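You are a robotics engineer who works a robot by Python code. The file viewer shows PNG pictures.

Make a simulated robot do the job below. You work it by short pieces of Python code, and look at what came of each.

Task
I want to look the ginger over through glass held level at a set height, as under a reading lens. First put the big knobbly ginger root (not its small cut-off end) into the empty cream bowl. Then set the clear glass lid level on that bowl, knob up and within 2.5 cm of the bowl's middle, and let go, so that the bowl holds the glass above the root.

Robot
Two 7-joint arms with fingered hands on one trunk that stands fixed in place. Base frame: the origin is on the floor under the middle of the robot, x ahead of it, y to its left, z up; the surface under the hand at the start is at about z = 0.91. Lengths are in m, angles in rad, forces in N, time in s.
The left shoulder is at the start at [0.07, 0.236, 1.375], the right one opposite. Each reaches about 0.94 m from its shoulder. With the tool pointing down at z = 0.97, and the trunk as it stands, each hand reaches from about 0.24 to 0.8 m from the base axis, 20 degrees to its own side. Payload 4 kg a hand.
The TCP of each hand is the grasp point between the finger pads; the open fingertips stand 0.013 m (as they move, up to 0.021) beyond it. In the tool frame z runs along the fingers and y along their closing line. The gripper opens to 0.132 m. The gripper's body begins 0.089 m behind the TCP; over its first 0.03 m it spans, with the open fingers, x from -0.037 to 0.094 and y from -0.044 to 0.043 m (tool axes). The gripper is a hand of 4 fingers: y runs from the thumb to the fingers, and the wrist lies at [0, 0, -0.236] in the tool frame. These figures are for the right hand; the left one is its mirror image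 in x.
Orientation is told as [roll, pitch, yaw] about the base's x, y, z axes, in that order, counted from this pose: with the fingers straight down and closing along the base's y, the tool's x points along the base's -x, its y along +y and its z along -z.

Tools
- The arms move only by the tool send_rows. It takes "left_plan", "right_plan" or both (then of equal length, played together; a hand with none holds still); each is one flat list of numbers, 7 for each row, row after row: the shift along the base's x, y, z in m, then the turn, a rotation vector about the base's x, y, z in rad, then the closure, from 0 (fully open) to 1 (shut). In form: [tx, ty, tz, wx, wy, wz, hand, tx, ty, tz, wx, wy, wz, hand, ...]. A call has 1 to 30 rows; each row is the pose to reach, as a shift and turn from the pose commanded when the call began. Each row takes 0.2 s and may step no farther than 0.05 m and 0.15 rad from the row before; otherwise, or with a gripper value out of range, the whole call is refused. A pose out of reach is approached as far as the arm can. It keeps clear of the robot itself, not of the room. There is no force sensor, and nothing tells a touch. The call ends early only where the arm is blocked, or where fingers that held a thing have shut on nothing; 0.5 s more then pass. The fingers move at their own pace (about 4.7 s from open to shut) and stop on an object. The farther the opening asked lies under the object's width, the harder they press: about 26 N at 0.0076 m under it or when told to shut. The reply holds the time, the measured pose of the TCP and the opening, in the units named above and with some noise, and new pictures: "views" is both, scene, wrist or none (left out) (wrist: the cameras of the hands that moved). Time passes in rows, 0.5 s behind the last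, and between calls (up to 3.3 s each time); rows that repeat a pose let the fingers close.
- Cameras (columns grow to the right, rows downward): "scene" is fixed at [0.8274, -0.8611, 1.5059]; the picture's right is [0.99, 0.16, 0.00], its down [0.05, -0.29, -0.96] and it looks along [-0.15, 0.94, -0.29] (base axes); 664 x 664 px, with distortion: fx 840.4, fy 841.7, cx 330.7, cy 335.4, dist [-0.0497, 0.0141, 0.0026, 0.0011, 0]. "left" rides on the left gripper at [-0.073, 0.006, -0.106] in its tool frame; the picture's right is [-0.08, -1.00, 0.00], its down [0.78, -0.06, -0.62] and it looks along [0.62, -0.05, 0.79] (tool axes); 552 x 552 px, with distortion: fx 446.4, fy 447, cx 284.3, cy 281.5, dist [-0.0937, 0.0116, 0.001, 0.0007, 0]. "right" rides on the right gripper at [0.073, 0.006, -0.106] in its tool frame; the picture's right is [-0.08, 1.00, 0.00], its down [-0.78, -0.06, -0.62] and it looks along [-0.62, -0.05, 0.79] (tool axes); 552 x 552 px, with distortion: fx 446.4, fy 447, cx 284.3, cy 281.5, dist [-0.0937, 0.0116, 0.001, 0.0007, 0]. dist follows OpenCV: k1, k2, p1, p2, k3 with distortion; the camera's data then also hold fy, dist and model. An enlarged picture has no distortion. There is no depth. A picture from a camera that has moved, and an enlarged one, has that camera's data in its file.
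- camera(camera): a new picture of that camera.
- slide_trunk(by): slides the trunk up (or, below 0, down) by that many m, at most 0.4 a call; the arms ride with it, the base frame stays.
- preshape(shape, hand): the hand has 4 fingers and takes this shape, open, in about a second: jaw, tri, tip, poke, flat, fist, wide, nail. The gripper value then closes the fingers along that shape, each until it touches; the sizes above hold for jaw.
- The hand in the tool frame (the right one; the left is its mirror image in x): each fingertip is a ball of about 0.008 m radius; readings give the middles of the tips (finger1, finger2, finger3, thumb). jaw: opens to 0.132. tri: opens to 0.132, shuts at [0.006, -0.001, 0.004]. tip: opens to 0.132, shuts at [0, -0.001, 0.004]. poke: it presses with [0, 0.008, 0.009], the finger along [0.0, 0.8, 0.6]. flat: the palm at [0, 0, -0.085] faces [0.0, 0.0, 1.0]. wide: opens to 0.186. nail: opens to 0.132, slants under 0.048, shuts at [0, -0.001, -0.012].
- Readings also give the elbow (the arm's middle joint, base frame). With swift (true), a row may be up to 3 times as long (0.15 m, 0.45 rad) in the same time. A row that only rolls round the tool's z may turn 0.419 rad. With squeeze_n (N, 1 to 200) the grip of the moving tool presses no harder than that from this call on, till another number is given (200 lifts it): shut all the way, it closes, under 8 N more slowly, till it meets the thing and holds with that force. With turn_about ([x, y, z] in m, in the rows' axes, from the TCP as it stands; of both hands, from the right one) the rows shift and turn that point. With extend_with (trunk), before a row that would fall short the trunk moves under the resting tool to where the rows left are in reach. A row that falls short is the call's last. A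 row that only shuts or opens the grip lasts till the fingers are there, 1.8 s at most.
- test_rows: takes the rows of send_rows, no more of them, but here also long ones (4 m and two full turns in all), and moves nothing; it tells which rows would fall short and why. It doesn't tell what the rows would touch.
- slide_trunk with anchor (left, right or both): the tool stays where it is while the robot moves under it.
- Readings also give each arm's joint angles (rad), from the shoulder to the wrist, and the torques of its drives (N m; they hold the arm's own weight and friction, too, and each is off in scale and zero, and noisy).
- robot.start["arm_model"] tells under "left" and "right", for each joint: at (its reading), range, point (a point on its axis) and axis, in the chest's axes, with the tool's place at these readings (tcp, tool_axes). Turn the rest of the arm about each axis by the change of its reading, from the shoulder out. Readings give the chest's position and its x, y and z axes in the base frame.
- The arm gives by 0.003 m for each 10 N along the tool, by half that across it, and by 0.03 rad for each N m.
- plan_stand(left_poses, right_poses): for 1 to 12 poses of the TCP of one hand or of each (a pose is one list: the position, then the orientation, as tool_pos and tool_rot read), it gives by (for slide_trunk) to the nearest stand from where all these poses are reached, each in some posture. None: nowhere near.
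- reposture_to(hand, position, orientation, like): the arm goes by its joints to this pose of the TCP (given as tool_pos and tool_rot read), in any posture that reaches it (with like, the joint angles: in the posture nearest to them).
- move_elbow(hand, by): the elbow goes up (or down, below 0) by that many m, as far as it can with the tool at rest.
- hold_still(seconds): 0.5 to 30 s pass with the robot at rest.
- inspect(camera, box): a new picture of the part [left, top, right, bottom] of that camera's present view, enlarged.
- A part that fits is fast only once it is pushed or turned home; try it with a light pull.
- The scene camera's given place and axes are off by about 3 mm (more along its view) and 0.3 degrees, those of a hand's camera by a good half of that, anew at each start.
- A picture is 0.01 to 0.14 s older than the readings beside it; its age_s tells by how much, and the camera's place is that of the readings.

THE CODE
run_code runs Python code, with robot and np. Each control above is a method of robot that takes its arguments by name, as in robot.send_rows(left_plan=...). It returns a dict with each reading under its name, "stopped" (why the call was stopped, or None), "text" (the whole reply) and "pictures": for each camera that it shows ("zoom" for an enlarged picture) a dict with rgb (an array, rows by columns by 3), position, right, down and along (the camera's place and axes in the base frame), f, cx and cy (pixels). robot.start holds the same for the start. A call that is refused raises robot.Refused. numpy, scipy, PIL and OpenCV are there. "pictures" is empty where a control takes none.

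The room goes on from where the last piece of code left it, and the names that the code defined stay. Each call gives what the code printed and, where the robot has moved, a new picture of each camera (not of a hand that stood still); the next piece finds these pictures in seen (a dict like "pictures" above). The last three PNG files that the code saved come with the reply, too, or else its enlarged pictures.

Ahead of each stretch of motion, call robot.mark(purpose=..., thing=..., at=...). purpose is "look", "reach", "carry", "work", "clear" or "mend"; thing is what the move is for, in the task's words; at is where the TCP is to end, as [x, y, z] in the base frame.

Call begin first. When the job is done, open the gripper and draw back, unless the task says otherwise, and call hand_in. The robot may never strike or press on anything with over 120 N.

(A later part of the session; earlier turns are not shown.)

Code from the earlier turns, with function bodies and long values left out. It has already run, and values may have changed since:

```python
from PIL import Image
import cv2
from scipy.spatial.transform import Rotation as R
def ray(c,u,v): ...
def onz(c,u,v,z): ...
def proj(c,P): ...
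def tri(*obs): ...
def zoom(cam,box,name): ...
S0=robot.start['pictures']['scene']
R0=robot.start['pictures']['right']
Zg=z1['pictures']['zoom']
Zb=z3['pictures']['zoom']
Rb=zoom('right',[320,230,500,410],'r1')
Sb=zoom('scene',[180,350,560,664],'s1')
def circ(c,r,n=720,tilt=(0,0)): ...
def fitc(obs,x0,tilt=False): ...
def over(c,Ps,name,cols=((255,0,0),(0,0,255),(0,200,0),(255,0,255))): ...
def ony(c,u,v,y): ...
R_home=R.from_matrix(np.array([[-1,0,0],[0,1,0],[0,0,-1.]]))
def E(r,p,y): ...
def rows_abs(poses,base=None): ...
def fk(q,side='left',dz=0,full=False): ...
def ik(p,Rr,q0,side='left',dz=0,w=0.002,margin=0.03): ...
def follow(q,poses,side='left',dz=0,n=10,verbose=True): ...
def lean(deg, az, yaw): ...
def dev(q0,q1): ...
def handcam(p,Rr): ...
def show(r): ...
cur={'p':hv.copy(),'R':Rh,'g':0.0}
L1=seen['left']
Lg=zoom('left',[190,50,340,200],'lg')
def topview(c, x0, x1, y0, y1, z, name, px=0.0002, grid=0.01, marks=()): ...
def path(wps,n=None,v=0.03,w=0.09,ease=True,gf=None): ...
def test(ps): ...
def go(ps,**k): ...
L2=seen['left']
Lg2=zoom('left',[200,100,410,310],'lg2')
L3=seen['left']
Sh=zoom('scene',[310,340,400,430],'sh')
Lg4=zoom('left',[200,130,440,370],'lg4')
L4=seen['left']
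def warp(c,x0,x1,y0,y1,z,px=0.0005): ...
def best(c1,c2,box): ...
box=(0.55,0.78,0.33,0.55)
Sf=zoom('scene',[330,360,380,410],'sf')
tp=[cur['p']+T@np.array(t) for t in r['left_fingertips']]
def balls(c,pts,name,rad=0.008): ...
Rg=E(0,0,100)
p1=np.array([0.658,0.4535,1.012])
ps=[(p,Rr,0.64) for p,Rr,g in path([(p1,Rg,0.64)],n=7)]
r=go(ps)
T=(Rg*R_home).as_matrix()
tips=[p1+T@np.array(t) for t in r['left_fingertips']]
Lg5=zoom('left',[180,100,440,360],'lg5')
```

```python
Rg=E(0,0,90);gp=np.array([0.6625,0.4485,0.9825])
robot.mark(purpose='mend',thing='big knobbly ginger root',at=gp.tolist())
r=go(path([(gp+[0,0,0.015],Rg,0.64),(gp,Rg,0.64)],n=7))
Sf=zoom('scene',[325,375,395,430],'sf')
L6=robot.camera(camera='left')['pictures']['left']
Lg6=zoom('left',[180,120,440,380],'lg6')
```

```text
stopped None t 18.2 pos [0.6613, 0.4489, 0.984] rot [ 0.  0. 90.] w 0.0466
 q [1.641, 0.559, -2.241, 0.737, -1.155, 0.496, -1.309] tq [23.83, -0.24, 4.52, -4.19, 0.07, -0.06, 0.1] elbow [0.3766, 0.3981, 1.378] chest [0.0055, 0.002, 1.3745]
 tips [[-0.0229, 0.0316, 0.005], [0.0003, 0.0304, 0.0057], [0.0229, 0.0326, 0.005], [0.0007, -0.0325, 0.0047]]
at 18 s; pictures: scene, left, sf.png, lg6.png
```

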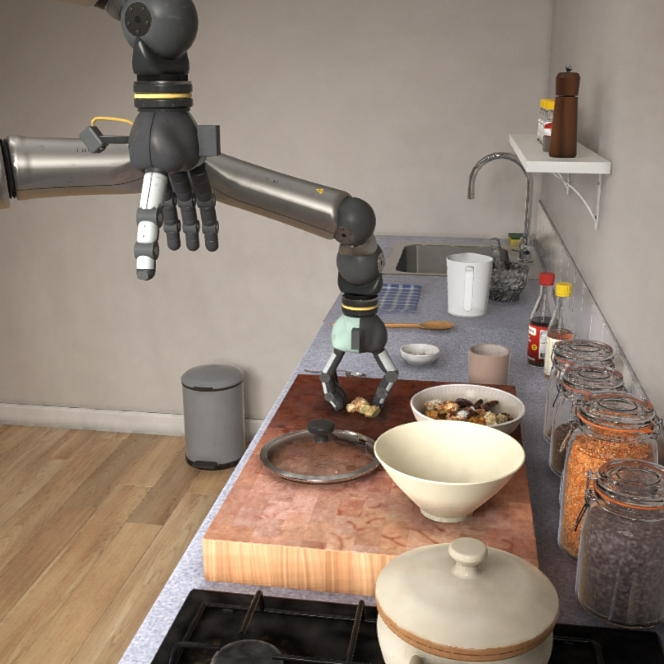

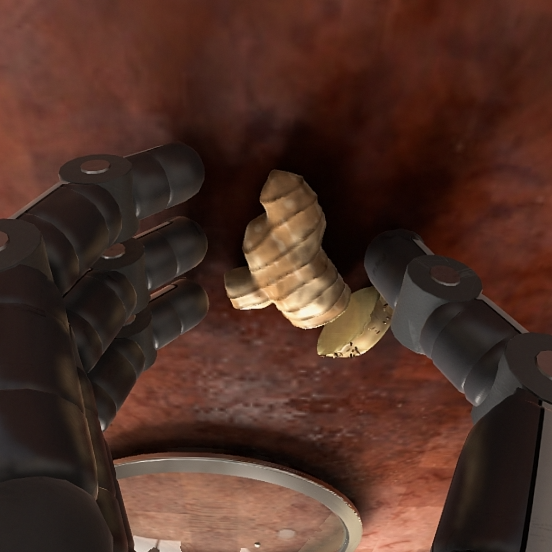

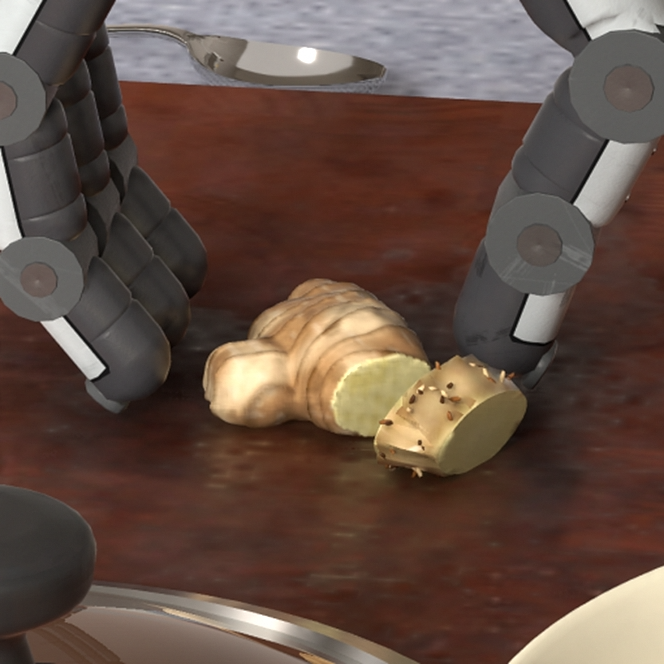

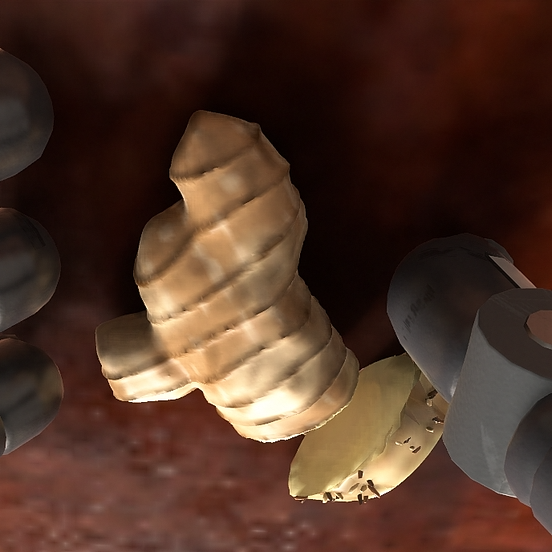

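```python
gp=np.array([0.6630,0.4490,0.9805])
r=go([(gp,Rg,0.68),(gp,Rg,0.89),(gp,Rg,0.89)],squeeze_n=12)
Sf=zoom('scene',[325,375,395,430],'sf')
Lg6=zoom('left',[180,120,440,380],'lg6')
```

```text
stopped None t 19.9 pos [0.6619, 0.4487, 0.9835] rot [ 0.   0.1 90. ] w 0.0248
 q [1.637, 0.557, -2.244, 0.726, -1.154, 0.503, -1.312] tq [21.41, -1.07, 3.67, -3.76, -0.16, 0.21, 0.01] elbow [0.3791, 0.3972, 1.3746] chest [0.005, 0.0017, 1.3745]
 tips [[-0.0226, 0.0145, 0.0037], [-0.0002, 0.0191, 0.0048], [0.0236, 0.0235, 0.0053], [-0.0002, -0.0199, 0.0025]]
at 20 s; pictures: scene, left, sf.png, lg6.png
```

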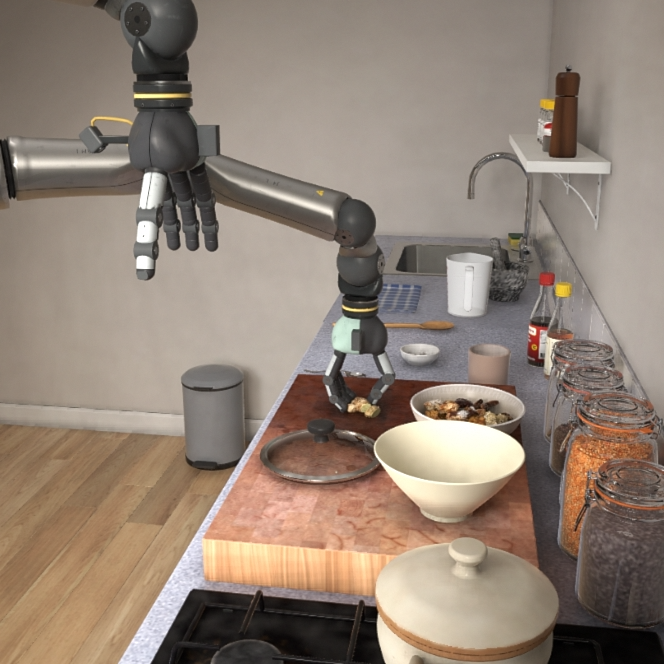

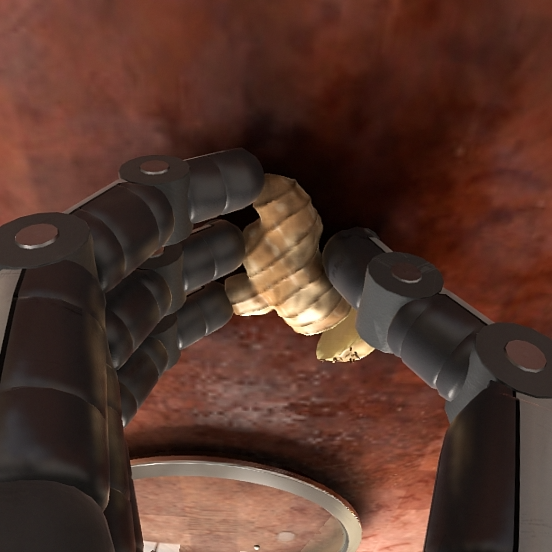

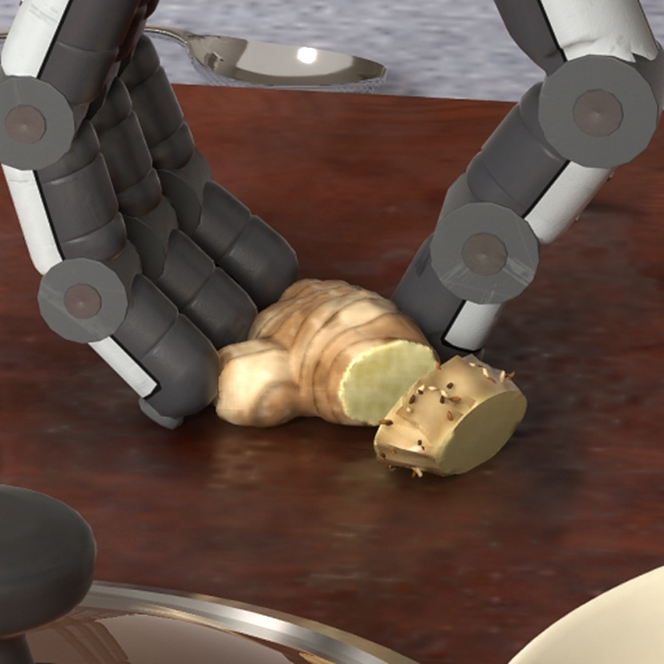

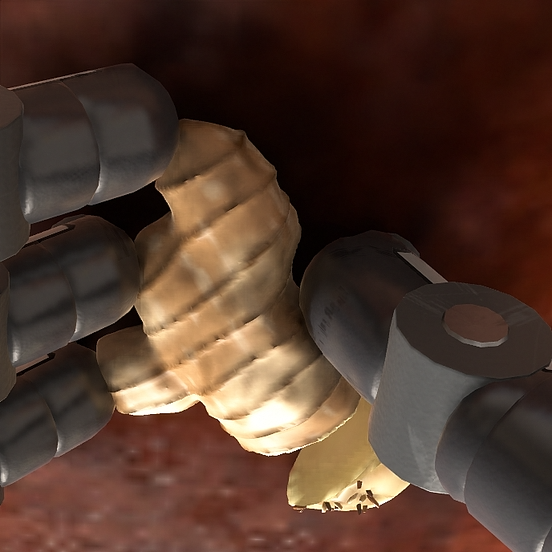

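```python
robot.mark(purpose='carry',thing='big knobbly ginger root',at=[0.815,0.12,1.005])
r=go(path([(gp+[-0.002,0.002,0.045],Rg,0.89)],n=6))
Sf=zoom('scene',[315,345,405,430],'sf')
Lg7=zoom('left',[180,120,440,380],'lg7')
```

```text
stopped stopped in row 6 (left hand): the held thing left the tool; the commanded pose is now the measured one t 21.3 pos [0.6603, 0.4516, 1.0242] rot [-0.1  0.  90. ] w 0.018
 q [1.726, 0.59, -2.238, 0.794, -1.223, 0.49, -1.325] tq [22.46, -2.03, 4.59, -4.61, -0.11, 0.09, 0.01] elbow [0.3703, 0.4092, 1.4048] chest [0.0051, 0.002, 1.3745]
 tips [[-0.0235, 0.0155, 0.0051], [-0.0003, 0.0158, 0.0048], [0.0234, 0.0152, 0.0039], [-0.0001, -0.0154, 0.002]]
clock: 21.3
left_tool_pos: [0.6603, 0.4516, 1.0242]
left_tool_rot: [-0.002, 0.0, 1.57]
left_gripper_width: 0.018
left_shape: jaw
left_fingertips: [[-0.0235, 0.0155, 0.0051], [-0.0003, 0.0158, 0.0048], [0.0234, 0.0152, 0.0039], [-0.0001, -0.0154, 0.002]]
left_joint angles: [1.726, 0.59, -2.238, 0.794, -1.223, 0.49, -1.325]
left_joint torques: [22.46, -2.03, 4.59, -4.61, -0.11, 0.09, 0.01]
left_elbow: [0.3703, 0.4092, 1.4048]
right_tool_pos: [0.5122, -0.0123, 1.325]
right_tool_rot: [-0.001, 0.002, -0.001]
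right_gripper_width: 0.132
right_shape: jaw
right_fingertips: [[0.0236, 0.0735, 0.005], [0.0003, 0.0741, 0.0045], [-0.0231, 0.0736, 0.0048], [-0.0003, -0.0746, 0.0044]]
right_joint angles: [2.426, 0.096, -2.007, 1.477, -1.351, 0.873, 1.286]
right_joint torques: [12.21, 4.11, 4.62, -5.5, 0.03, 0.12, -0.08]
right_elbow: [0.3114, -0.2402, 1.6293]
left joints allow a turn about the tool's z of: [1.92, -4.538]
trunk travel left (down, up): [-0.854, 0.086]
chest position: [0.0051, 0.002, 1.3745]
chest axes: [[1.0, 0.0, -0.004], [0.0, 1.0, -0.0014], [0.004, 0.0014, 1.0]]
stopped in row 6 (left hand): the held thing left the tool; the commanded pose is now the measured one
at 21 s; pictures: scene, left, sf.png, lg7.png
```

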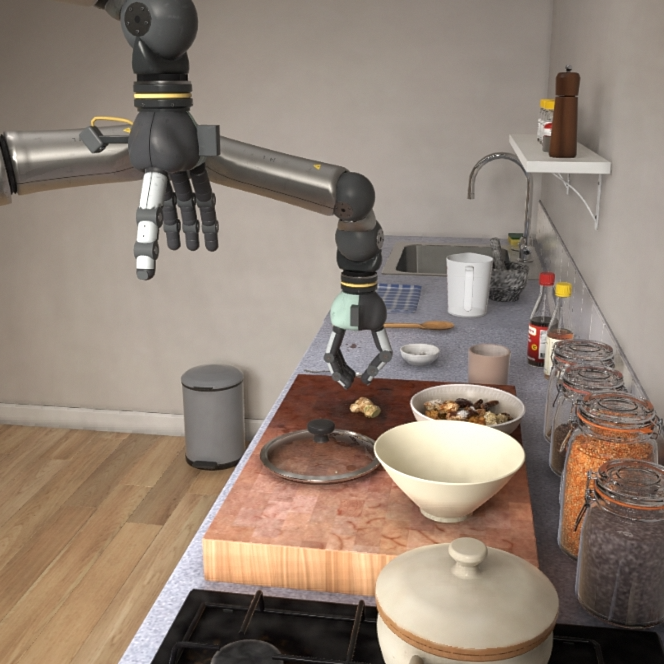

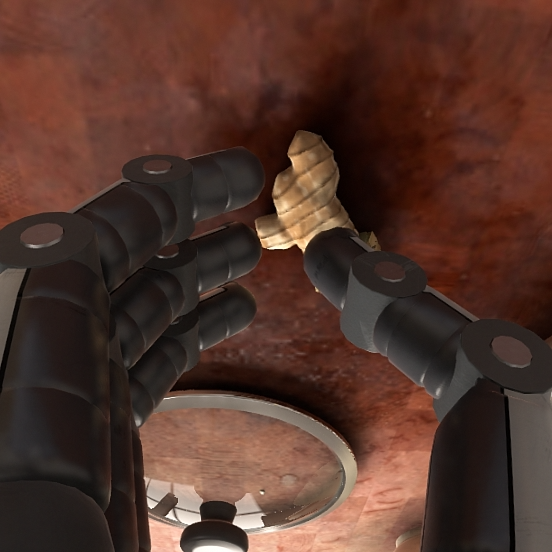

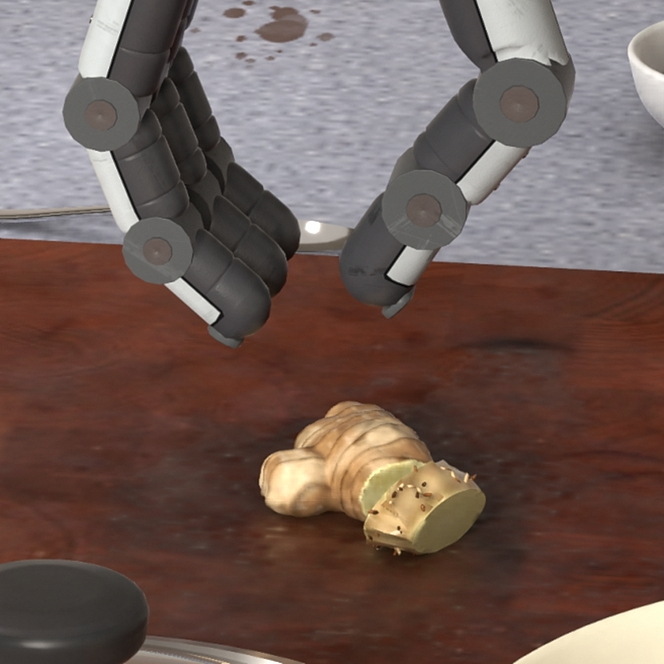

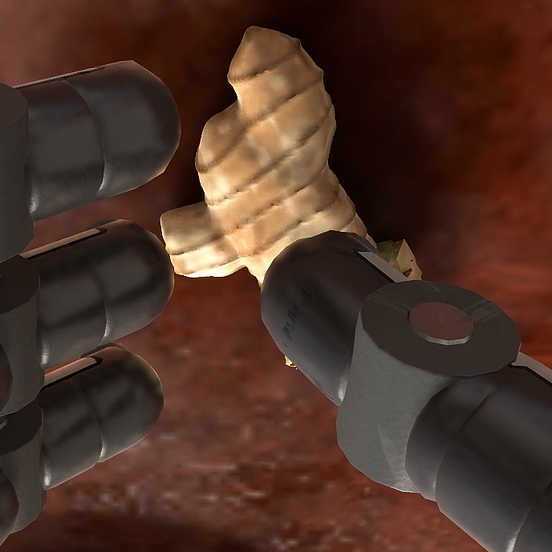

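```python
cur.update(p=np.array(r['left_tool_pos']),R=R.from_euler('xyz',r['left_tool_rot']),g=0.0)
robot.mark(purpose='mend',thing='big knobbly ginger root',at=[0.666,0.446,0.975])
r=robot.preshape(shape='nail',hand='left');show(r)
p1=np.array([0.665,0.447,1.012])
r=go([(p,Rr,0.70) for p,Rr,g in path([(p1,E(0,0,95),0.70)],n=16)])
Sf=zoom('scene',[280,320,400,430],'sf')
Lg8=zoom('left',[160,100,460,400],'lg8')
T=(cur['R']*R_home).as_matrix()
tips=[np.array(r['left_tool_pos'])+T@np.array(t) for t in r['left_fingertips']]
topview(Lg8,0.60,0.72,0.39,0.51,0.979,'top',marks=[(t[0],t[1],0.008) for t in tips])
```

```text
stopped None t 22.2 pos [0.6606, 0.4518, 1.0247] rot [ 0.  0. 90.] w 0.1313
 q [1.726, 0.588, -2.239, 0.791, -1.225, 0.494, -1.326] tq [22.7, -1.96, 4.7, -4.61, -0.03, 0.08, 0.05] elbow [0.3703, 0.4092, 1.4048] chest [0.0053, 0.002, 1.3745]
 tips [[-0.0231, 0.0939, -0.0056], [0.0002, 0.0719, 0.0065], [0.0233, 0.0931, -0.0057], [-0.0003, -0.0702, 0.006]]
stopped None t 25.5 pos [0.6645, 0.4463, 1.0136] rot [-0.4  0.1 94.6] w 0.0401
 q [1.689, 0.571, -2.213, 0.754, -1.216, 0.483, -1.251] tq [23.42, -1.74, 4.37, -4.39, -0.08, 0.14, 0.02] elbow [0.3756, 0.4012, 1.3911] chest [0.0051, 0.0022, 1.3745]
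 tips [[-0.0224, 0.1014, -0.0114], [0.0001, 0.0279, -0.0109], [0.0233, 0.1003, -0.0088], [0.0005, -0.0301, -0.0122]]
at 26 s; pictures: scene, left, sf.png, lg8.png, top.png
```

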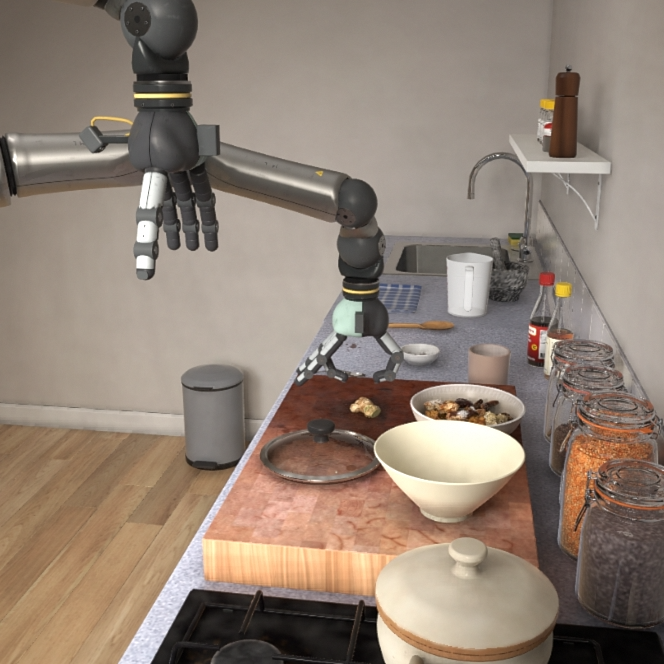

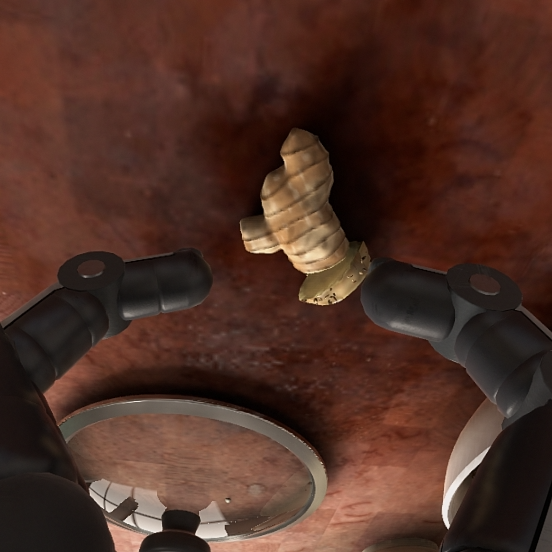

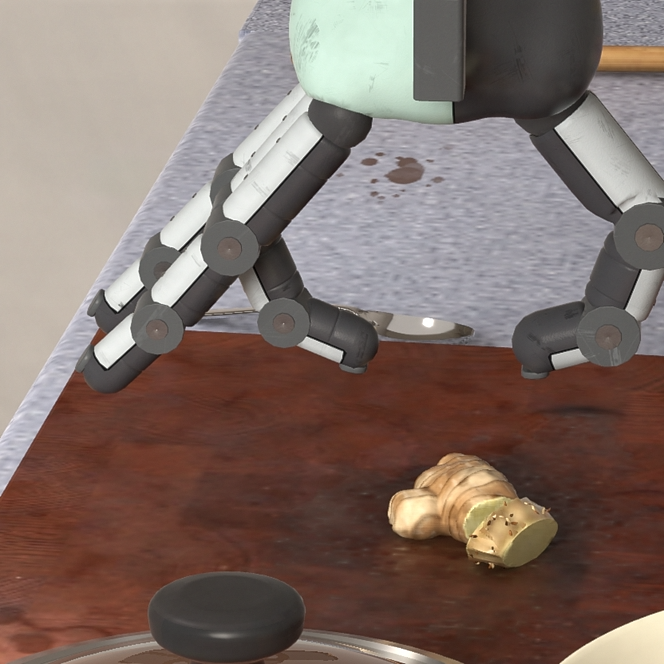

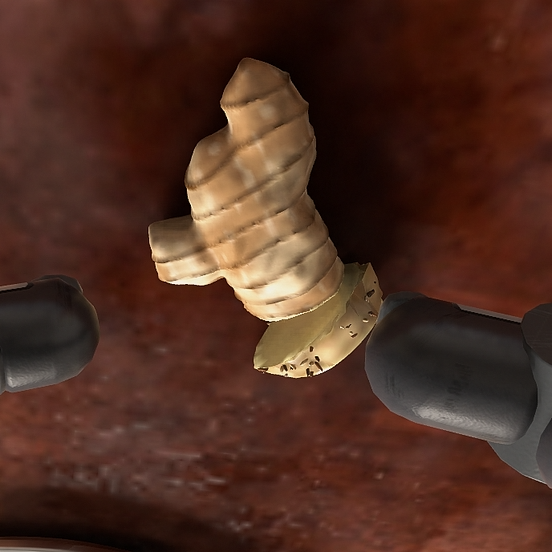

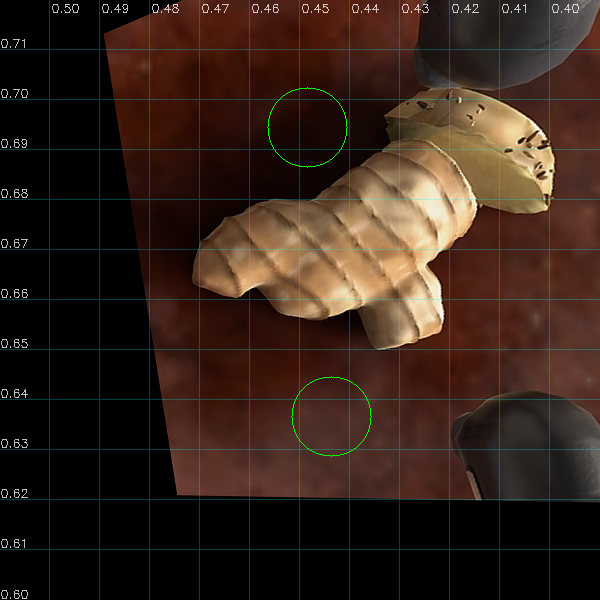

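```python
Sf=zoom('scene',[322,355,402,425],'sf')
L8=seen['left']
Lg9=zoom('left',[110,200,250,340],'lg9')
Lg10=zoom('left',[340,220,480,360],'lg10')
```

```text
at 26 s; pictures: sf.png, lg9.png, lg10.png
```

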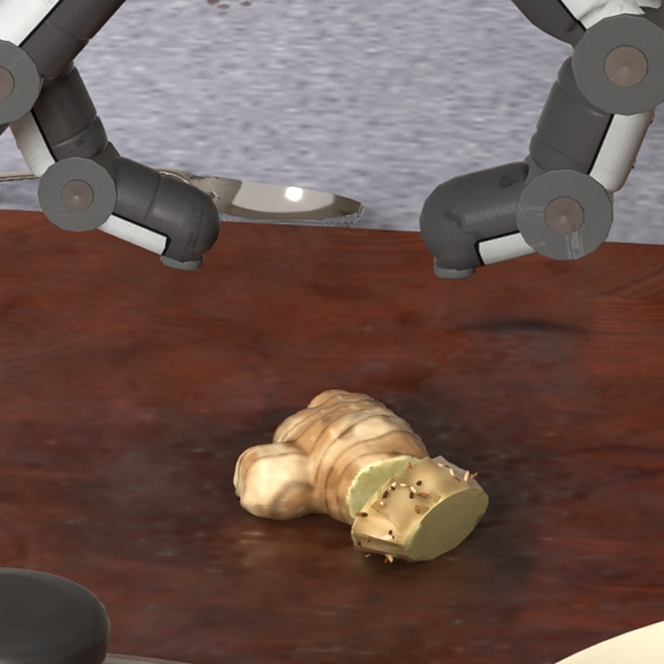

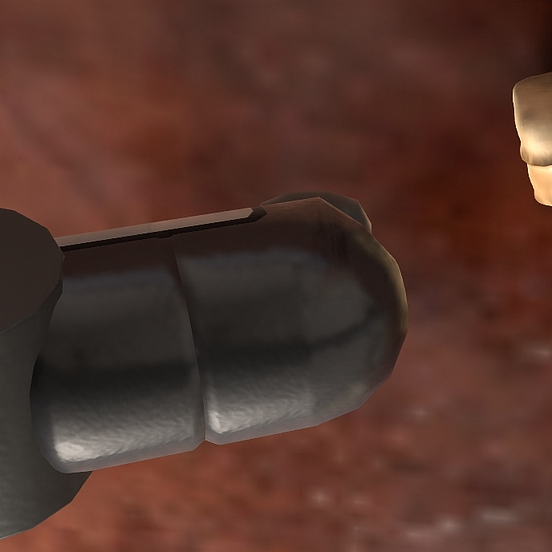

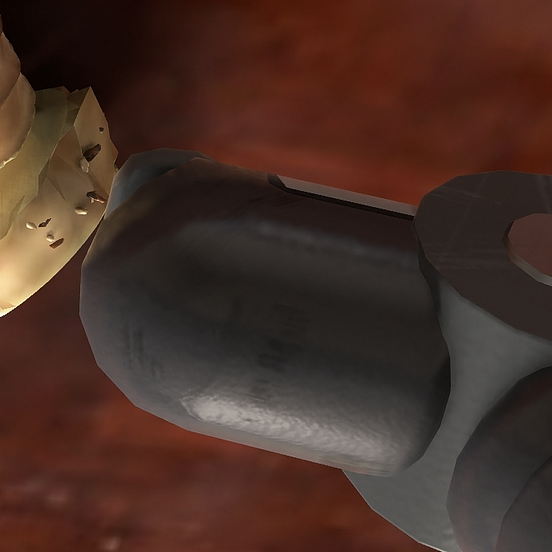

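```python
Rg=lean(-2,5,95);gp=np.array([0.669,0.4465,0.9635])
ps=path([(gp+[0,0,0.025],Rg,0.70),(gp,Rg,0.70)],n=9)
if test(ps):
    robot.mark(purpose='mend',thing='big knobbly ginger root',at=gp.tolist())
    r=go(ps)
    Sf=zoom('scene',[322,370,402,435],'sf')
    Lg8=zoom('left',[160,150,420,410],'lg8')
```

```text
every row is in reach
left fingertips at the last pose, as now bent (base frame): [[0.565, 0.46, 0.979], [0.641, 0.444, 0.976], [0.572, 0.415, 0.977], [0.699, 0.449, 0.975]]
stopped None t 27.7 pos [0.6715, 0.4455, 0.9673] rot [ 1.5  0.2 94.9] w 0.0402
 q [1.541, 0.414, -2.356, 0.464, -1.141, 0.688, -1.276] tq [21.29, 1.26, 1.77, -5.23, -0.2, -0.12, 0.08] elbow [0.3961, 0.3568, 1.3432] chest [0.004, 0.0009, 1.3755]
 tips [[-0.0224, 0.1014, -0.0114], [0.0001, 0.0279, -0.0109], [0.0233, 0.1003, -0.0088], [0.0004, -0.0294, -0.0137]]
at 28 s; pictures: scene, left, sf.png, lg8.png
```

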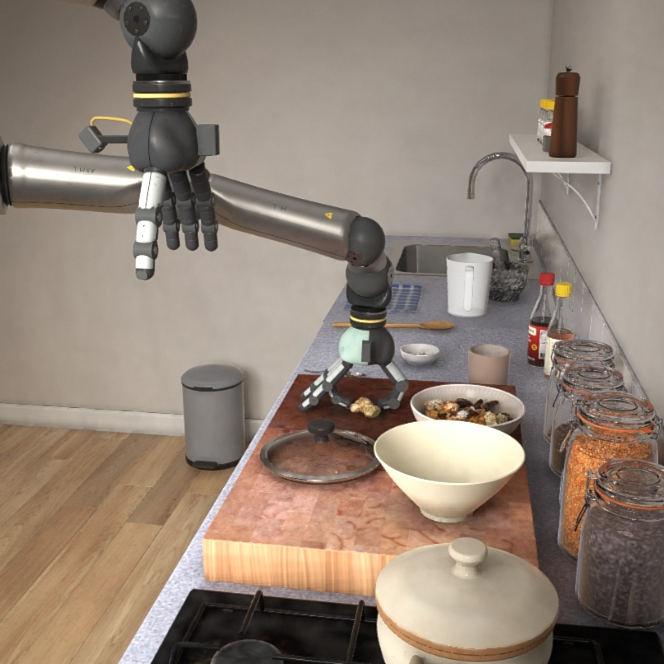

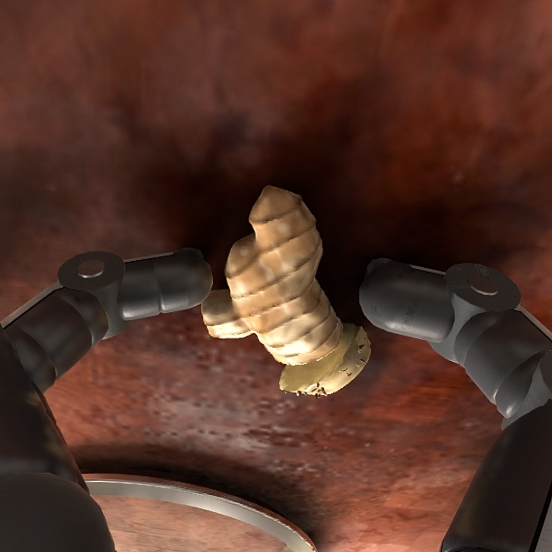

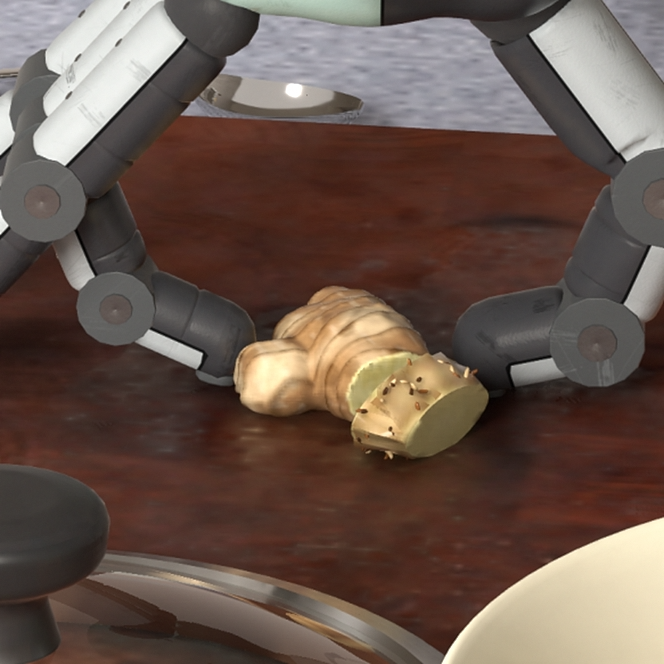

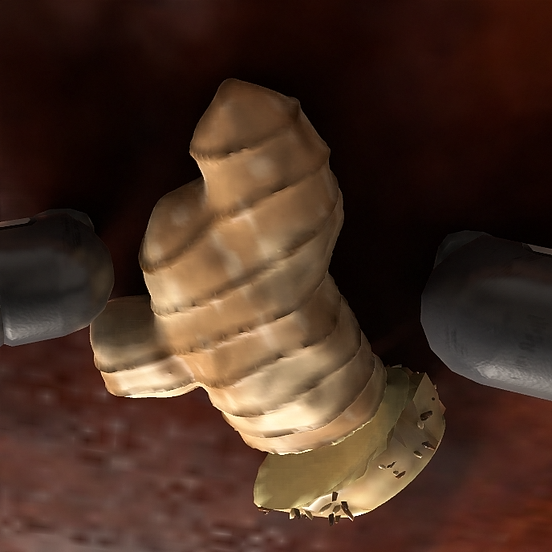

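```python
Rg=lean(-1.5,5,94);gp=np.array([0.6665,0.4495,0.9645])
r=go([(gp,Rg,0.70),(gp,Rg,1.0),(gp,Rg,1.0)],squeeze_n=5)
Sf=zoom('scene',[322,370,402,435],'sf')
Lg8=zoom('left',[160,150,420,410],'lg8')
```

```text
stopped None t 29.8 pos [0.6656, 0.4488, 0.9676] rot [ 2.1  0.2 93.9] w 0.0182
 q [1.553, 0.435, -2.339, 0.499, -1.154, 0.663, -1.299] tq [22.29, -0.48, 2.88, -5.16, 0.67, -0.14, 0.03] elbow [0.3943, 0.3597, 1.3444] chest [0.004, 0.0013, 1.3754]
 tips [[-0.0231, 0.0944, -0.0047], [0.0002, 0.0151, -0.011], [0.0232, 0.0935, -0.0048], [-0.0009, -0.0218, -0.0126]]
at 30 s; pictures: scene, left, sf.png, lg8.png
```

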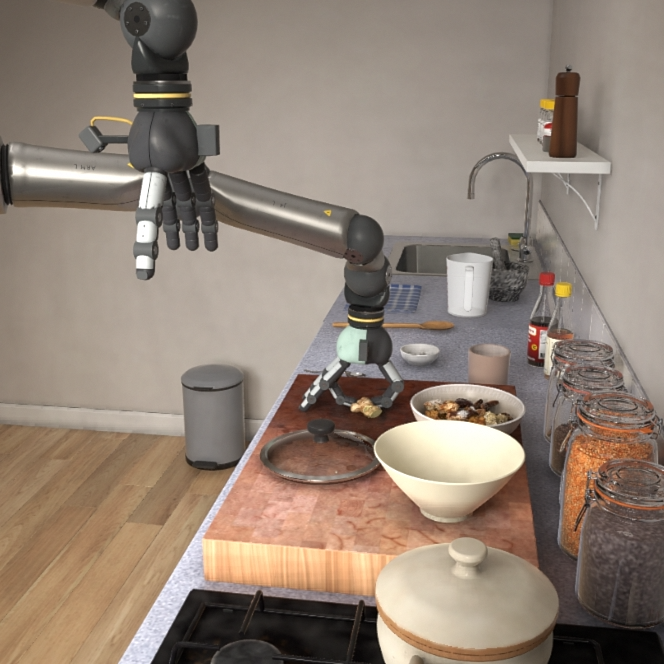

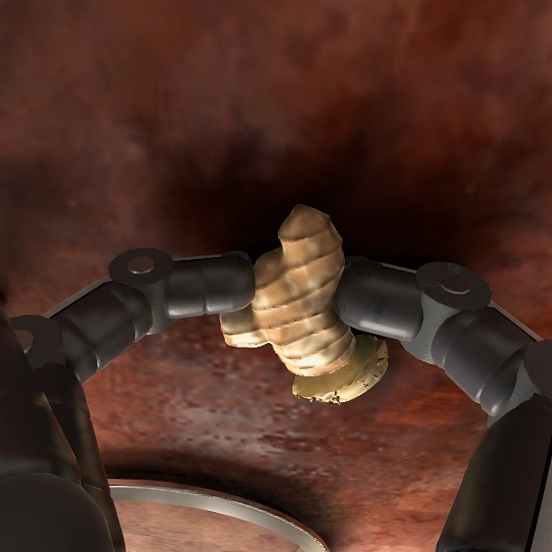

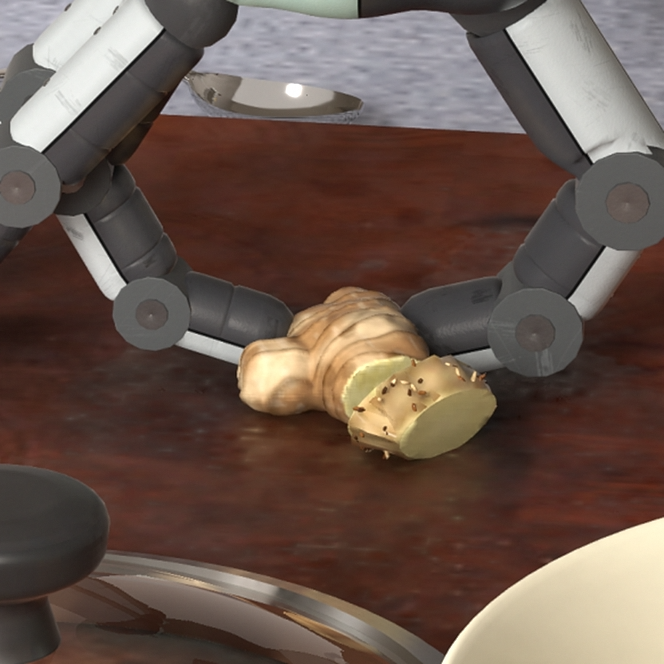

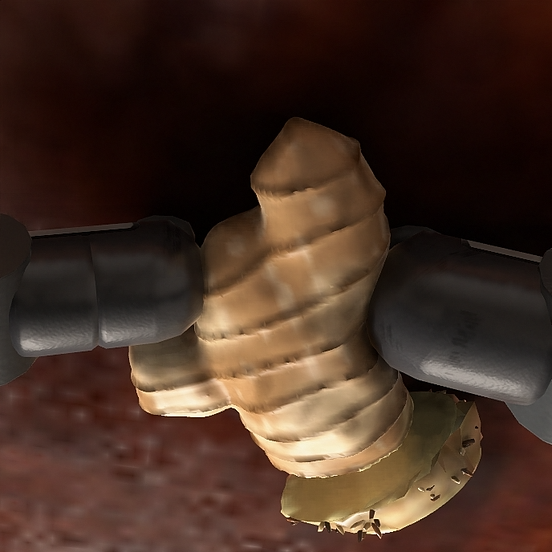

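```python
robot.mark(purpose='carry',thing='big knobbly ginger root',at=[0.815,0.12,1.005])
ps=[(gp+[-0.0005*i,0.0003*i,z],Rg,1.0) for i,z in enumerate([0.004,0.010,0.017,0.025,0.033])]
r=go(ps)
Sf=zoom('scene',[322,360,402,435],'sf')
Lg9=zoom('left',[160,150,420,410],'lg9')
```

```text
stopped None t 31.9 pos [0.6635, 0.4513, 0.9989] rot [ 1.5  0.3 93.9] w 0.0181
 q [1.635, 0.499, -2.276, 0.616, -1.215, 0.583, -1.307] tq [24.23, -0.21, 3.74, -4.53, -0.04, -0.03, 0.07] elbow [0.3868, 0.3801, 1.3778] chest [0.0058, 0.0017, 1.3742]
 tips [[-0.023, 0.0829, 0.0008], [0.0002, 0.0151, -0.011], [0.023, 0.0844, 0.0013], [-0.0009, -0.0218, -0.0126]]
at 32 s; pictures: scene, left, sf.png, lg9.png
```

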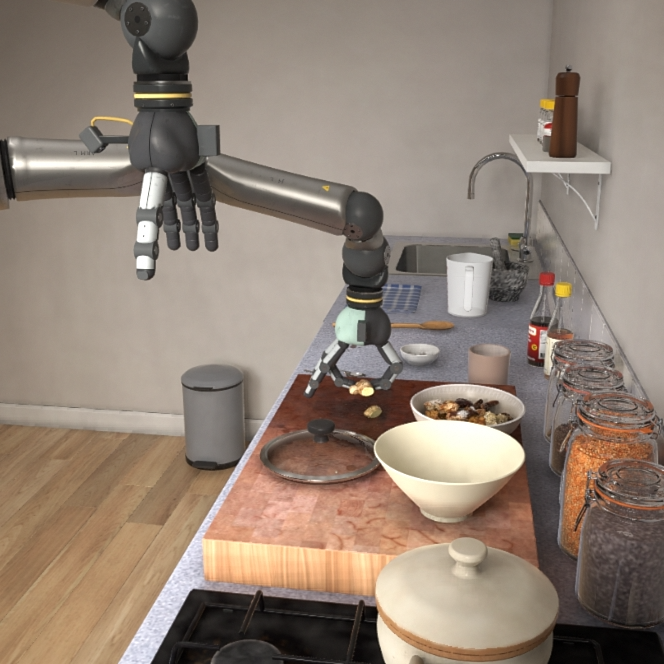

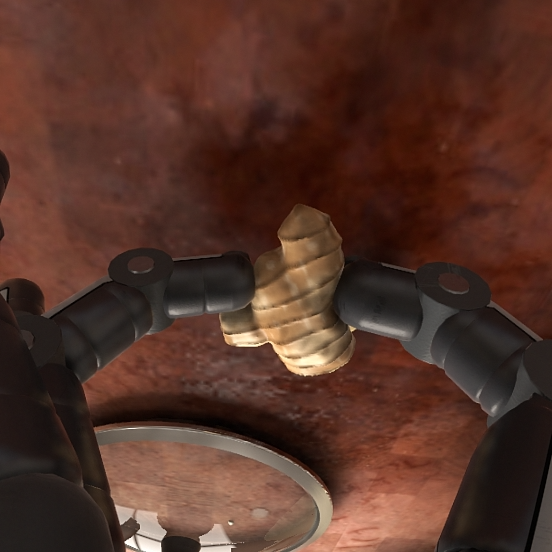

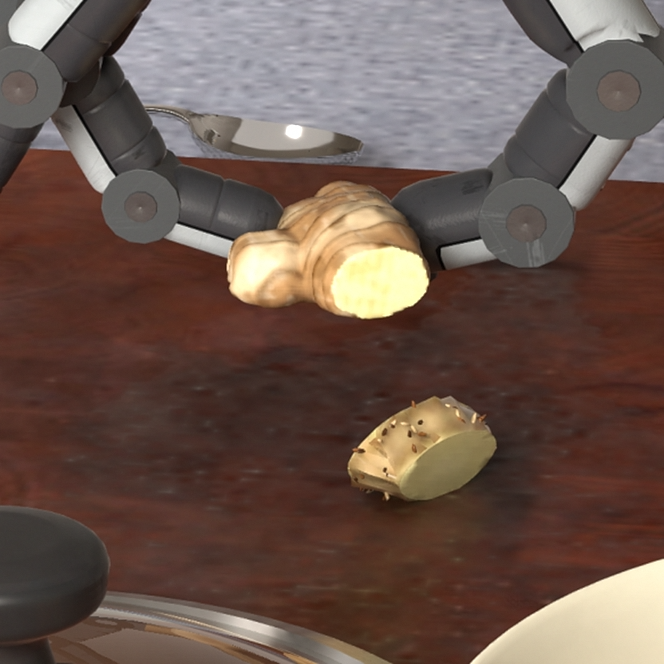

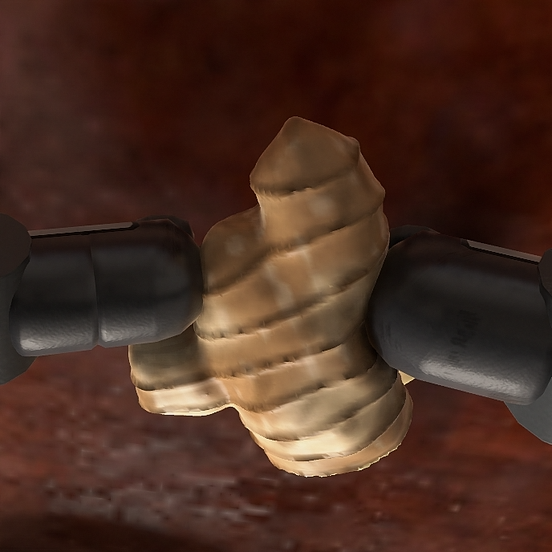

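```python
for z in (0.976,0.98,0.984,0.988):
    P=np.array([onz(Rb,u,v,z)[:2] for u,v in [(172,187),(313,168),(235,229),(250,120),(190,218),(290,208),(295,133),(190,145)]])
    A=np.c_[2*P,np.ones(len(P))];s=np.linalg.lstsq(A,(P**2).sum(1),rcond=None)[0];print(z,s[:2],np.sqrt(s[2]+s[0]**2+s[1]**2))
BC=np.array([0.816,0.1205]);ZR=1.055;ZB=0.981
def bowl_d(P):
    rr=np.linalg.norm(P[:,:2]-BC,axis=1);z=P[:,2]
    prof=np.array([[0,ZB],[0.029,ZB],[0.091,ZR],[0.095,ZR],[0.0951,0.97],[0.5,0.97]])
    Q=np.stack([rr,z],1);d=np.full(len(P),9.)
    for a,b in zip(prof[:-1],prof[1:]):
        t=np.clip((Q-a)@(b-a)/((b-a)@(b-a)),0,1);d=np.minimum(d,np.linalg.norm(Q-a-t[:,None]*(b-a),axis=1))
    return d*np.where(z>np.interp(rr,prof[:,0],prof[:,1]),1,-1)
def chain(pts):
    pts=np.array(pts,float);return np.concatenate([np.linspace(a,b,5) for a,b in zip(pts[:-1],pts[1:])])
H=[]
for o in (0,0.009):
    H.append(chain([(0,.016+o,-.011,.009),(0,.038+o,-.015,.011),(0,.055+o/2,-.045,.012),(0,.027,-.085,.011)]))
    H.append(chain([(0,-.02-o,-.0126,.010),(0,-.040-o,-.0135,.0125),(0,-.058-o/2,-.043,.0145),(0,-.027,-.085,.012)]))
for x in (-.023,.023):
    for tip in ((.083,.001),(.101,-.010)):
        H.append(chain([(x,tip[0],tip[1],.009),(x,(tip[0]+.027)/2,(tip[1]-.085)/2,.012),(x,.027,-.085,.011)]))
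H.append(np.array([(-.08,.006,-.115,.028),(0,0,-.115,.055),(.045,0,-.1,.02)]))
H=np.concatenate(H)
G=np.array([(-.018,-.004,-.009,.006),(0,-.003,-.011,.010),(.026,-.012,-.011,.011),(.018,.011,-.010,.008)])
def clear(p,Rr,M):
    T=(Rr*R_home).as_matrix();return (bowl_d(M[:,:3]@T.T+p)-M[:,3]).min()
qnow=np.array(r['left_joint angles'])
res=[]
for yaw in range(90,290,15):
  for ln,az in ((26,-9),(30,-9),(36,-9),(32,-35),(38,-45),(32,20)):
    Rr=lean(ln,az,yaw);T=(Rr*R_home).as_matrix();bestp=None
    for dx in np.arange(-0.03,0.031,0.005):
      for dy in np.arange(-0.03,0.031,0.005):
        lo,hi=0.98,1.12
        for it in range(9):
            z=(lo+hi)/2;p=np.array([BC[0]+dx,BC[1]+dy,z])-T@[.004,-.003,-.011]
            if clear(p,Rr,H)>0.005 and clear(p,Rr,G)>0.002: hi=z
            else: lo=z
        if bestp is None or hi<bestp[0]: bestp=(hi,dx,dy)
    p=np.array([BC[0]+bestp[1],BC[1]+bestp[2],bestp[0]])-T@[.004,-.003,-.011]
    q,e1,e2=ik(p,Rr,np.array([1.57,0.09,-2.2,0.66,-0.84,0.16,-0.17+np.radians(yaw-127)]))
    res.append((bestp[0],yaw,ln,az,bestp[1],bestp[2],clear(p,Rr,G),e1,q,p))
res.sort(key=lambda x:x[0])
for x in res[:25]: print(np.round(x[:8],3),np.round(x[8],2))
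```

```text
0.976 [0.8183 0.1186] 0.03084837018769624
0.98 [0.815  0.1175] 0.03057788908126666
0.984 [0.8117 0.1164] 0.0303074079748584
0.988 [0.8083 0.1153] 0.03003692686841384
[  1.026 225.     38.    -45.      0.03   -0.02    0.005   0.   ] [ 1.46  0.05 -2.17  0.33 -0.45  0.63  1.63]
[  1.026 240.     38.    -45.      0.03   -0.02    0.007   0.   ] [ 1.46  0.05 -2.19  0.32 -0.43  0.64  1.92]
[  1.026 210.     38.    -45.      0.025  -0.025   0.008   0.   ] [ 1.47  0.09 -2.06  0.42 -0.52  0.54  1.29]
[  1.028 240.     32.    -35.      0.03   -0.01    0.01    0.   ] [ 1.49 -0.01 -2.34  0.31 -0.49  0.63  1.98]
[  1.028 285.     32.     20.      0.03    0.005   0.014   0.011] [ 1.48 -0.22 -2.54  0.24 -0.82  0.35  2.72]
[  1.029 255.     36.     -9.      0.03   -0.015   0.011   0.   ] [ 1.55  0.05 -2.13  0.62 -0.66  0.08  2.11]
[  1.029 285.     36.     -9.      0.03    0.015   0.006   0.   ] [ 1.56  0.12 -2.13  0.67 -0.64  0.09  2.61]
[  1.029 240.     36.     -9.      0.025  -0.02    0.011   0.   ] [ 1.56  0.07 -2.12  0.68 -0.66  0.05  1.86]
[  1.029 225.     32.    -35.      0.02   -0.025   0.013   0.   ] [ 1.52  0.04 -2.13  0.43 -0.63  0.46  1.57]
[  1.029 270.     30.     -9.      0.03    0.015   0.005   0.   ] [ 1.53 -0.04 -2.31  0.37 -0.69  0.39  2.39]
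[  1.029 270.     36.     -9.      0.03    0.      0.013   0.   ] [ 1.56  0.09 -2.13  0.65 -0.65  0.08  2.36]
[  1.03  255.     30.     -9.      0.025  -0.02    0.011   0.   ] [ 1.53 -0.1  -2.32  0.36 -0.7   0.37  2.17]
[  1.031 255.     38.    -45.      0.03   -0.025   0.01    0.   ] [ 1.47  0.04 -2.2   0.32 -0.43  0.65  2.19]
[  1.032 270.     32.     20.      0.03   -0.01    0.011   0.013] [ 1.49 -0.24 -2.54  0.24 -0.83  0.34  2.48]
[  1.032 255.     32.    -35.      0.03   -0.015   0.013   0.   ] [ 1.5  -0.02 -2.36  0.3  -0.47  0.64  2.27]
[  1.033 195.     38.    -45.      0.005  -0.03    0.013   0.   ] [ 1.51  0.23 -1.95  0.71 -0.57  0.36  1.01]
[  1.033 285.     30.     -9.      0.025   0.02    0.008   0.   ] [ 1.55  0.02 -2.21  0.46 -0.73  0.3   2.59]
[  1.034 210.     32.    -35.      0.005  -0.03    0.012   0.   ] [ 1.55  0.14 -2.03  0.66 -0.67  0.31  1.29]
[  1.034 240.     30.     -9.      0.015  -0.025   0.012   0.   ] [ 1.56 -0.02 -2.16  0.52 -0.77  0.22  1.85]
[  1.034 270.     26.     -9.      0.03    0.01    0.012   0.005] [ 1.51 -0.12 -2.54  0.25 -0.63  0.61  2.53]
[  1.034 255.     26.     -9.      0.03   -0.005   0.017   0.006] [ 1.51 -0.14 -2.54  0.25 -0.64  0.6   2.29]
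[  1.036 240.     26.     -9.      0.01   -0.03    0.01    0.   ] [ 1.55 -0.13 -2.37  0.36 -0.75  0.46  1.95]
[  1.036 270.     32.    -35.      0.03    0.02    0.004   0.   ] [ 1.51  0.05 -2.29  0.33 -0.52  0.63  2.43]
[  1.036 285.     26.     -9.      0.02    0.03    0.004   0.   ] [ 1.55 -0.04 -2.42  0.36 -0.69  0.52  2.7 ]
[  1.036 225.     36.     -9.      0.01   -0.03    0.011   0.   ] [ 1.6   0.12 -2.1   0.82 -0.69 -0.02  1.65]
at 32 s; pictures: none, as the robot has not moved
```

```python
print('jar1',tri((S0,636,478),(R0,341,438)),'jar2',tri((S0,617,407),(R0,425,455)))
fb=[(184,122),(608,145),(380,53),(250,70),(520,76),(560,194),(480,210),(220,168)]
fl=[(265,370),(462,315),(385,264),(320,408),(300,296),(420,378),(445,283)]
print('fruit bowl',fitc([(Zb,fb),(L1,fl)],[0.83,0.34,1.02,0.085]))
from scipy.optimize import minimize
res=[]
for yaw in (150,170,185,200,215,230):
  for ln,az in ((30,-9),(34,-35),(40,-50),(44,-60),(40,-35)):
    Rr=lean(ln,az,yaw);T=(Rr*R_home).as_matrix();bestp=None
    for dx in np.arange(-0.01,0.051,0.005):
      for dy in np.arange(-0.05,0.011,0.005):
        lo,hi=0.98,1.12
        for it in range(9):
            z=(lo+hi)/2;p=np.array([BC[0]+dx,BC[1]+dy,z])-T@[.004,-.003,-.011]
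            if clear(p,Rr,H)>0.005 and clear(p,Rr,G)>0.003: hi=z
            else: lo=z
        c=hi+0.5*clear(p,Rr,G)
        if bestp is None or c<bestp[3]: bestp=(hi,dx,dy,c)
    p=np.array([BC[0]+bestp[1],BC[1]+bestp[2],bestp[0]])-T@[.004,-.003,-.011]
    q,e1,e2=ik(p,Rr,np.array([1.57,0.09,-2.2,0.66,-0.84,0.16,-0.17+np.radians(yaw-127)]))
    res.append((bestp[0],yaw,ln,az,bestp[1],bestp[2],clear(p,Rr,G),e1,q,p,(H[:,:3]@T.T+p)[:,0].max()))
res.sort(key=lambda x:x[0])
for x in res: print(np.round(x[:8],3),np.round(x[8],2),x[9],round(x[10],3))
```

```text
jar1 (array([1.025 , 0.0336, 1.0715]), [0.006975315079282793, 0.006975315079282613]) jar2 (array([1.0177, 0.1463, 1.111 ]), [0.007735097641502082, 0.007735097641501949])
fruit bowl (array([0.8367, 0.3567, 1.0251, 0.0886]), np.float64(3.69783367014599))
[  1.026 230.     40.    -50.      0.03   -0.025   0.005   0.   ] [ 1.43  0.03 -2.27  0.26 -0.28  0.75  1.88] [0.8497 0.0857 1.0199] 0.923
[  1.026 200.     40.    -50.      0.02   -0.03    0.009   0.   ] [ 1.46  0.12 -2.02  0.43 -0.51  0.58  1.11] [0.8376 0.0812 1.019 ] 0.875
[  1.026 215.     40.    -50.      0.03   -0.025   0.004   0.   ] [ 1.43  0.04 -2.24  0.28 -0.32  0.74  1.57] [0.8486 0.0858 1.0198] 0.906
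[  1.027 230.     40.    -35.      0.035  -0.02    0.004   0.   ] [ 1.48  0.15 -2.01  0.56 -0.5   0.33  1.61] [0.856  0.0918 1.02  ] 0.923
[  1.027 230.     44.    -60.      0.03   -0.025   0.003   0.009] [ 1.38  0.05 -2.36  0.18 -0.01  0.91  2.12] [0.849  0.0849 1.022 ] 0.925
[  1.028 230.     34.    -35.      0.035  -0.01    0.004   0.   ] [ 1.49  0.01 -2.27  0.32 -0.49  0.58  1.76] [0.8554 0.1022 1.0202] 0.929
[  1.028 215.     40.    -35.      0.035  -0.02    0.004   0.   ] [ 1.49  0.16 -2.01  0.58 -0.5   0.32  1.35] [0.855  0.0919 1.0206] 0.907
[  1.028 215.     44.    -60.      0.025  -0.035   0.004   0.005] [ 1.38  0.04 -2.36  0.18 -0.02  0.9   1.86] [0.8428 0.0749 1.0228] 0.902
[  1.029 200.     44.    -60.      0.025  -0.035   0.003   0.004] [ 1.38  0.04 -2.36  0.18 -0.02  0.91  1.6 ] [0.8418 0.0752 1.0226] 0.88
[  1.031 185.     44.    -60.     -0.005  -0.04    0.004   0.   ] [ 1.45  0.23 -1.89  0.59 -0.53  0.59  0.81] [0.811  0.0708 1.0242] 0.83
[  1.034 215.     34.    -35.      0.04   -0.01    0.003   0.   ] [ 1.49 -0.01 -2.35  0.29 -0.43  0.63  1.57] [0.8593 0.1024 1.0253] 0.917
[  1.035 200.     40.    -35.      0.     -0.035   0.008   0.   ] [ 1.54  0.3  -1.98  0.93 -0.51  0.13  1.15] [0.819  0.0773 1.0269] 0.854
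[  1.037 170.     44.    -60.     -0.01   -0.035   0.01    0.   ] [ 1.46  0.28 -1.87  0.67 -0.55  0.56  0.54] [0.8054 0.0766 1.0288] 0.814
[  1.037 230.     30.     -9.      0.01   -0.03    0.011   0.   ] [ 1.58  0.   -2.13  0.59 -0.78  0.17  1.68] [0.8311 0.0847 1.0276] 0.905
[  1.037 200.     34.    -35.     -0.005  -0.03    0.012   0.   ] [ 1.57  0.23 -1.99  0.84 -0.64  0.21  1.15] [0.8133 0.0828 1.0281] 0.852
[  1.037 185.     40.    -50.      0.035  -0.03    0.005   0.   ] [ 1.44  0.03 -2.28  0.26 -0.29  0.76  1.11] [0.8518 0.0818 1.0291] 0.87
[  1.043 185.     40.    -35.     -0.01   -0.03    0.014   0.   ] [ 1.57  0.35 -1.98  1.02 -0.52  0.09  0.91] [0.8083 0.083  1.0337] 0.825
[  1.045 215.     30.     -9.     -0.01   -0.035   0.01    0.   ] [ 1.63  0.09 -2.09  0.82 -0.81  0.06  1.48] [0.81   0.0799 1.0349] 0.87
[  1.047 170.     40.    -50.      0.035  -0.04    0.008   0.   ] [ 1.47  0.02 -2.23  0.29 -0.36  0.73  0.79] [0.8513 0.0726 1.0381] 0.859
[  1.05  185.     34.    -35.      0.05   -0.025   0.005   0.001] [ 1.48 -0.07 -2.54  0.21 -0.29  0.74  1.26] [0.8675 0.0885 1.04  ] 0.888
[  1.051 150.     44.    -60.     -0.01   -0.035   0.022   0.   ] [ 1.49  0.3  -1.87  0.7  -0.56  0.55  0.2 ] [0.8051 0.0778 1.0415] 0.828
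[  1.051 200.     30.     -9.     -0.01   -0.03    0.018   0.   ] [ 1.65  0.11 -2.09  0.84 -0.81  0.06  1.22] [0.809  0.0854 1.0403] 0.851
[  1.058 170.     40.    -35.      0.05   -0.04    0.008   0.   ] [ 1.51  0.06 -2.06  0.43 -0.53  0.41  0.6 ] [0.8678 0.0739 1.0483] 0.873
[  1.059 150.     40.    -50.      0.015  -0.05    0.019   0.   ] [ 1.52  0.17 -1.94  0.6  -0.58  0.47  0.22] [0.831  0.064  1.0491] 0.852
[  1.06  170.     34.    -35.      0.05   -0.04    0.008   0.001] [ 1.49 -0.09 -2.54  0.21 -0.31  0.73  1.01] [0.8669 0.0745 1.0491] 0.872
[  1.064 185.     30.     -9.      0.05   -0.03    0.014   0.006] [ 1.53 -0.17 -2.54  0.24 -0.61  0.56  1.1 ] [0.8681 0.0862 1.0531] 0.893
[  1.068 150.     34.    -35.      0.015  -0.05    0.021   0.   ] [ 1.59  0.13 -2.    0.67 -0.68  0.3   0.26] [0.8316 0.066  1.0563] 0.851
[  1.068 150.     40.    -35.      0.01   -0.05    0.023   0.   ] [ 1.59  0.26 -1.96  0.9  -0.56  0.16  0.29] [0.8275 0.0653 1.0572] 0.846
[  1.071 170.     30.     -9.      0.05   -0.045   0.014   0.007] [ 1.54 -0.19 -2.54  0.24 -0.62  0.56  0.85] [0.8675 0.0723 1.0592] 0.873
[  1.078 150.     30.     -9.     -0.01   -0.05    0.026   0.   ] [ 1.69  0.09 -2.07  0.85 -0.85  0.07  0.37] [0.8071 0.0689 1.066 ] 0.823
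at 32 s; pictures: none, as the robot has not moved
```

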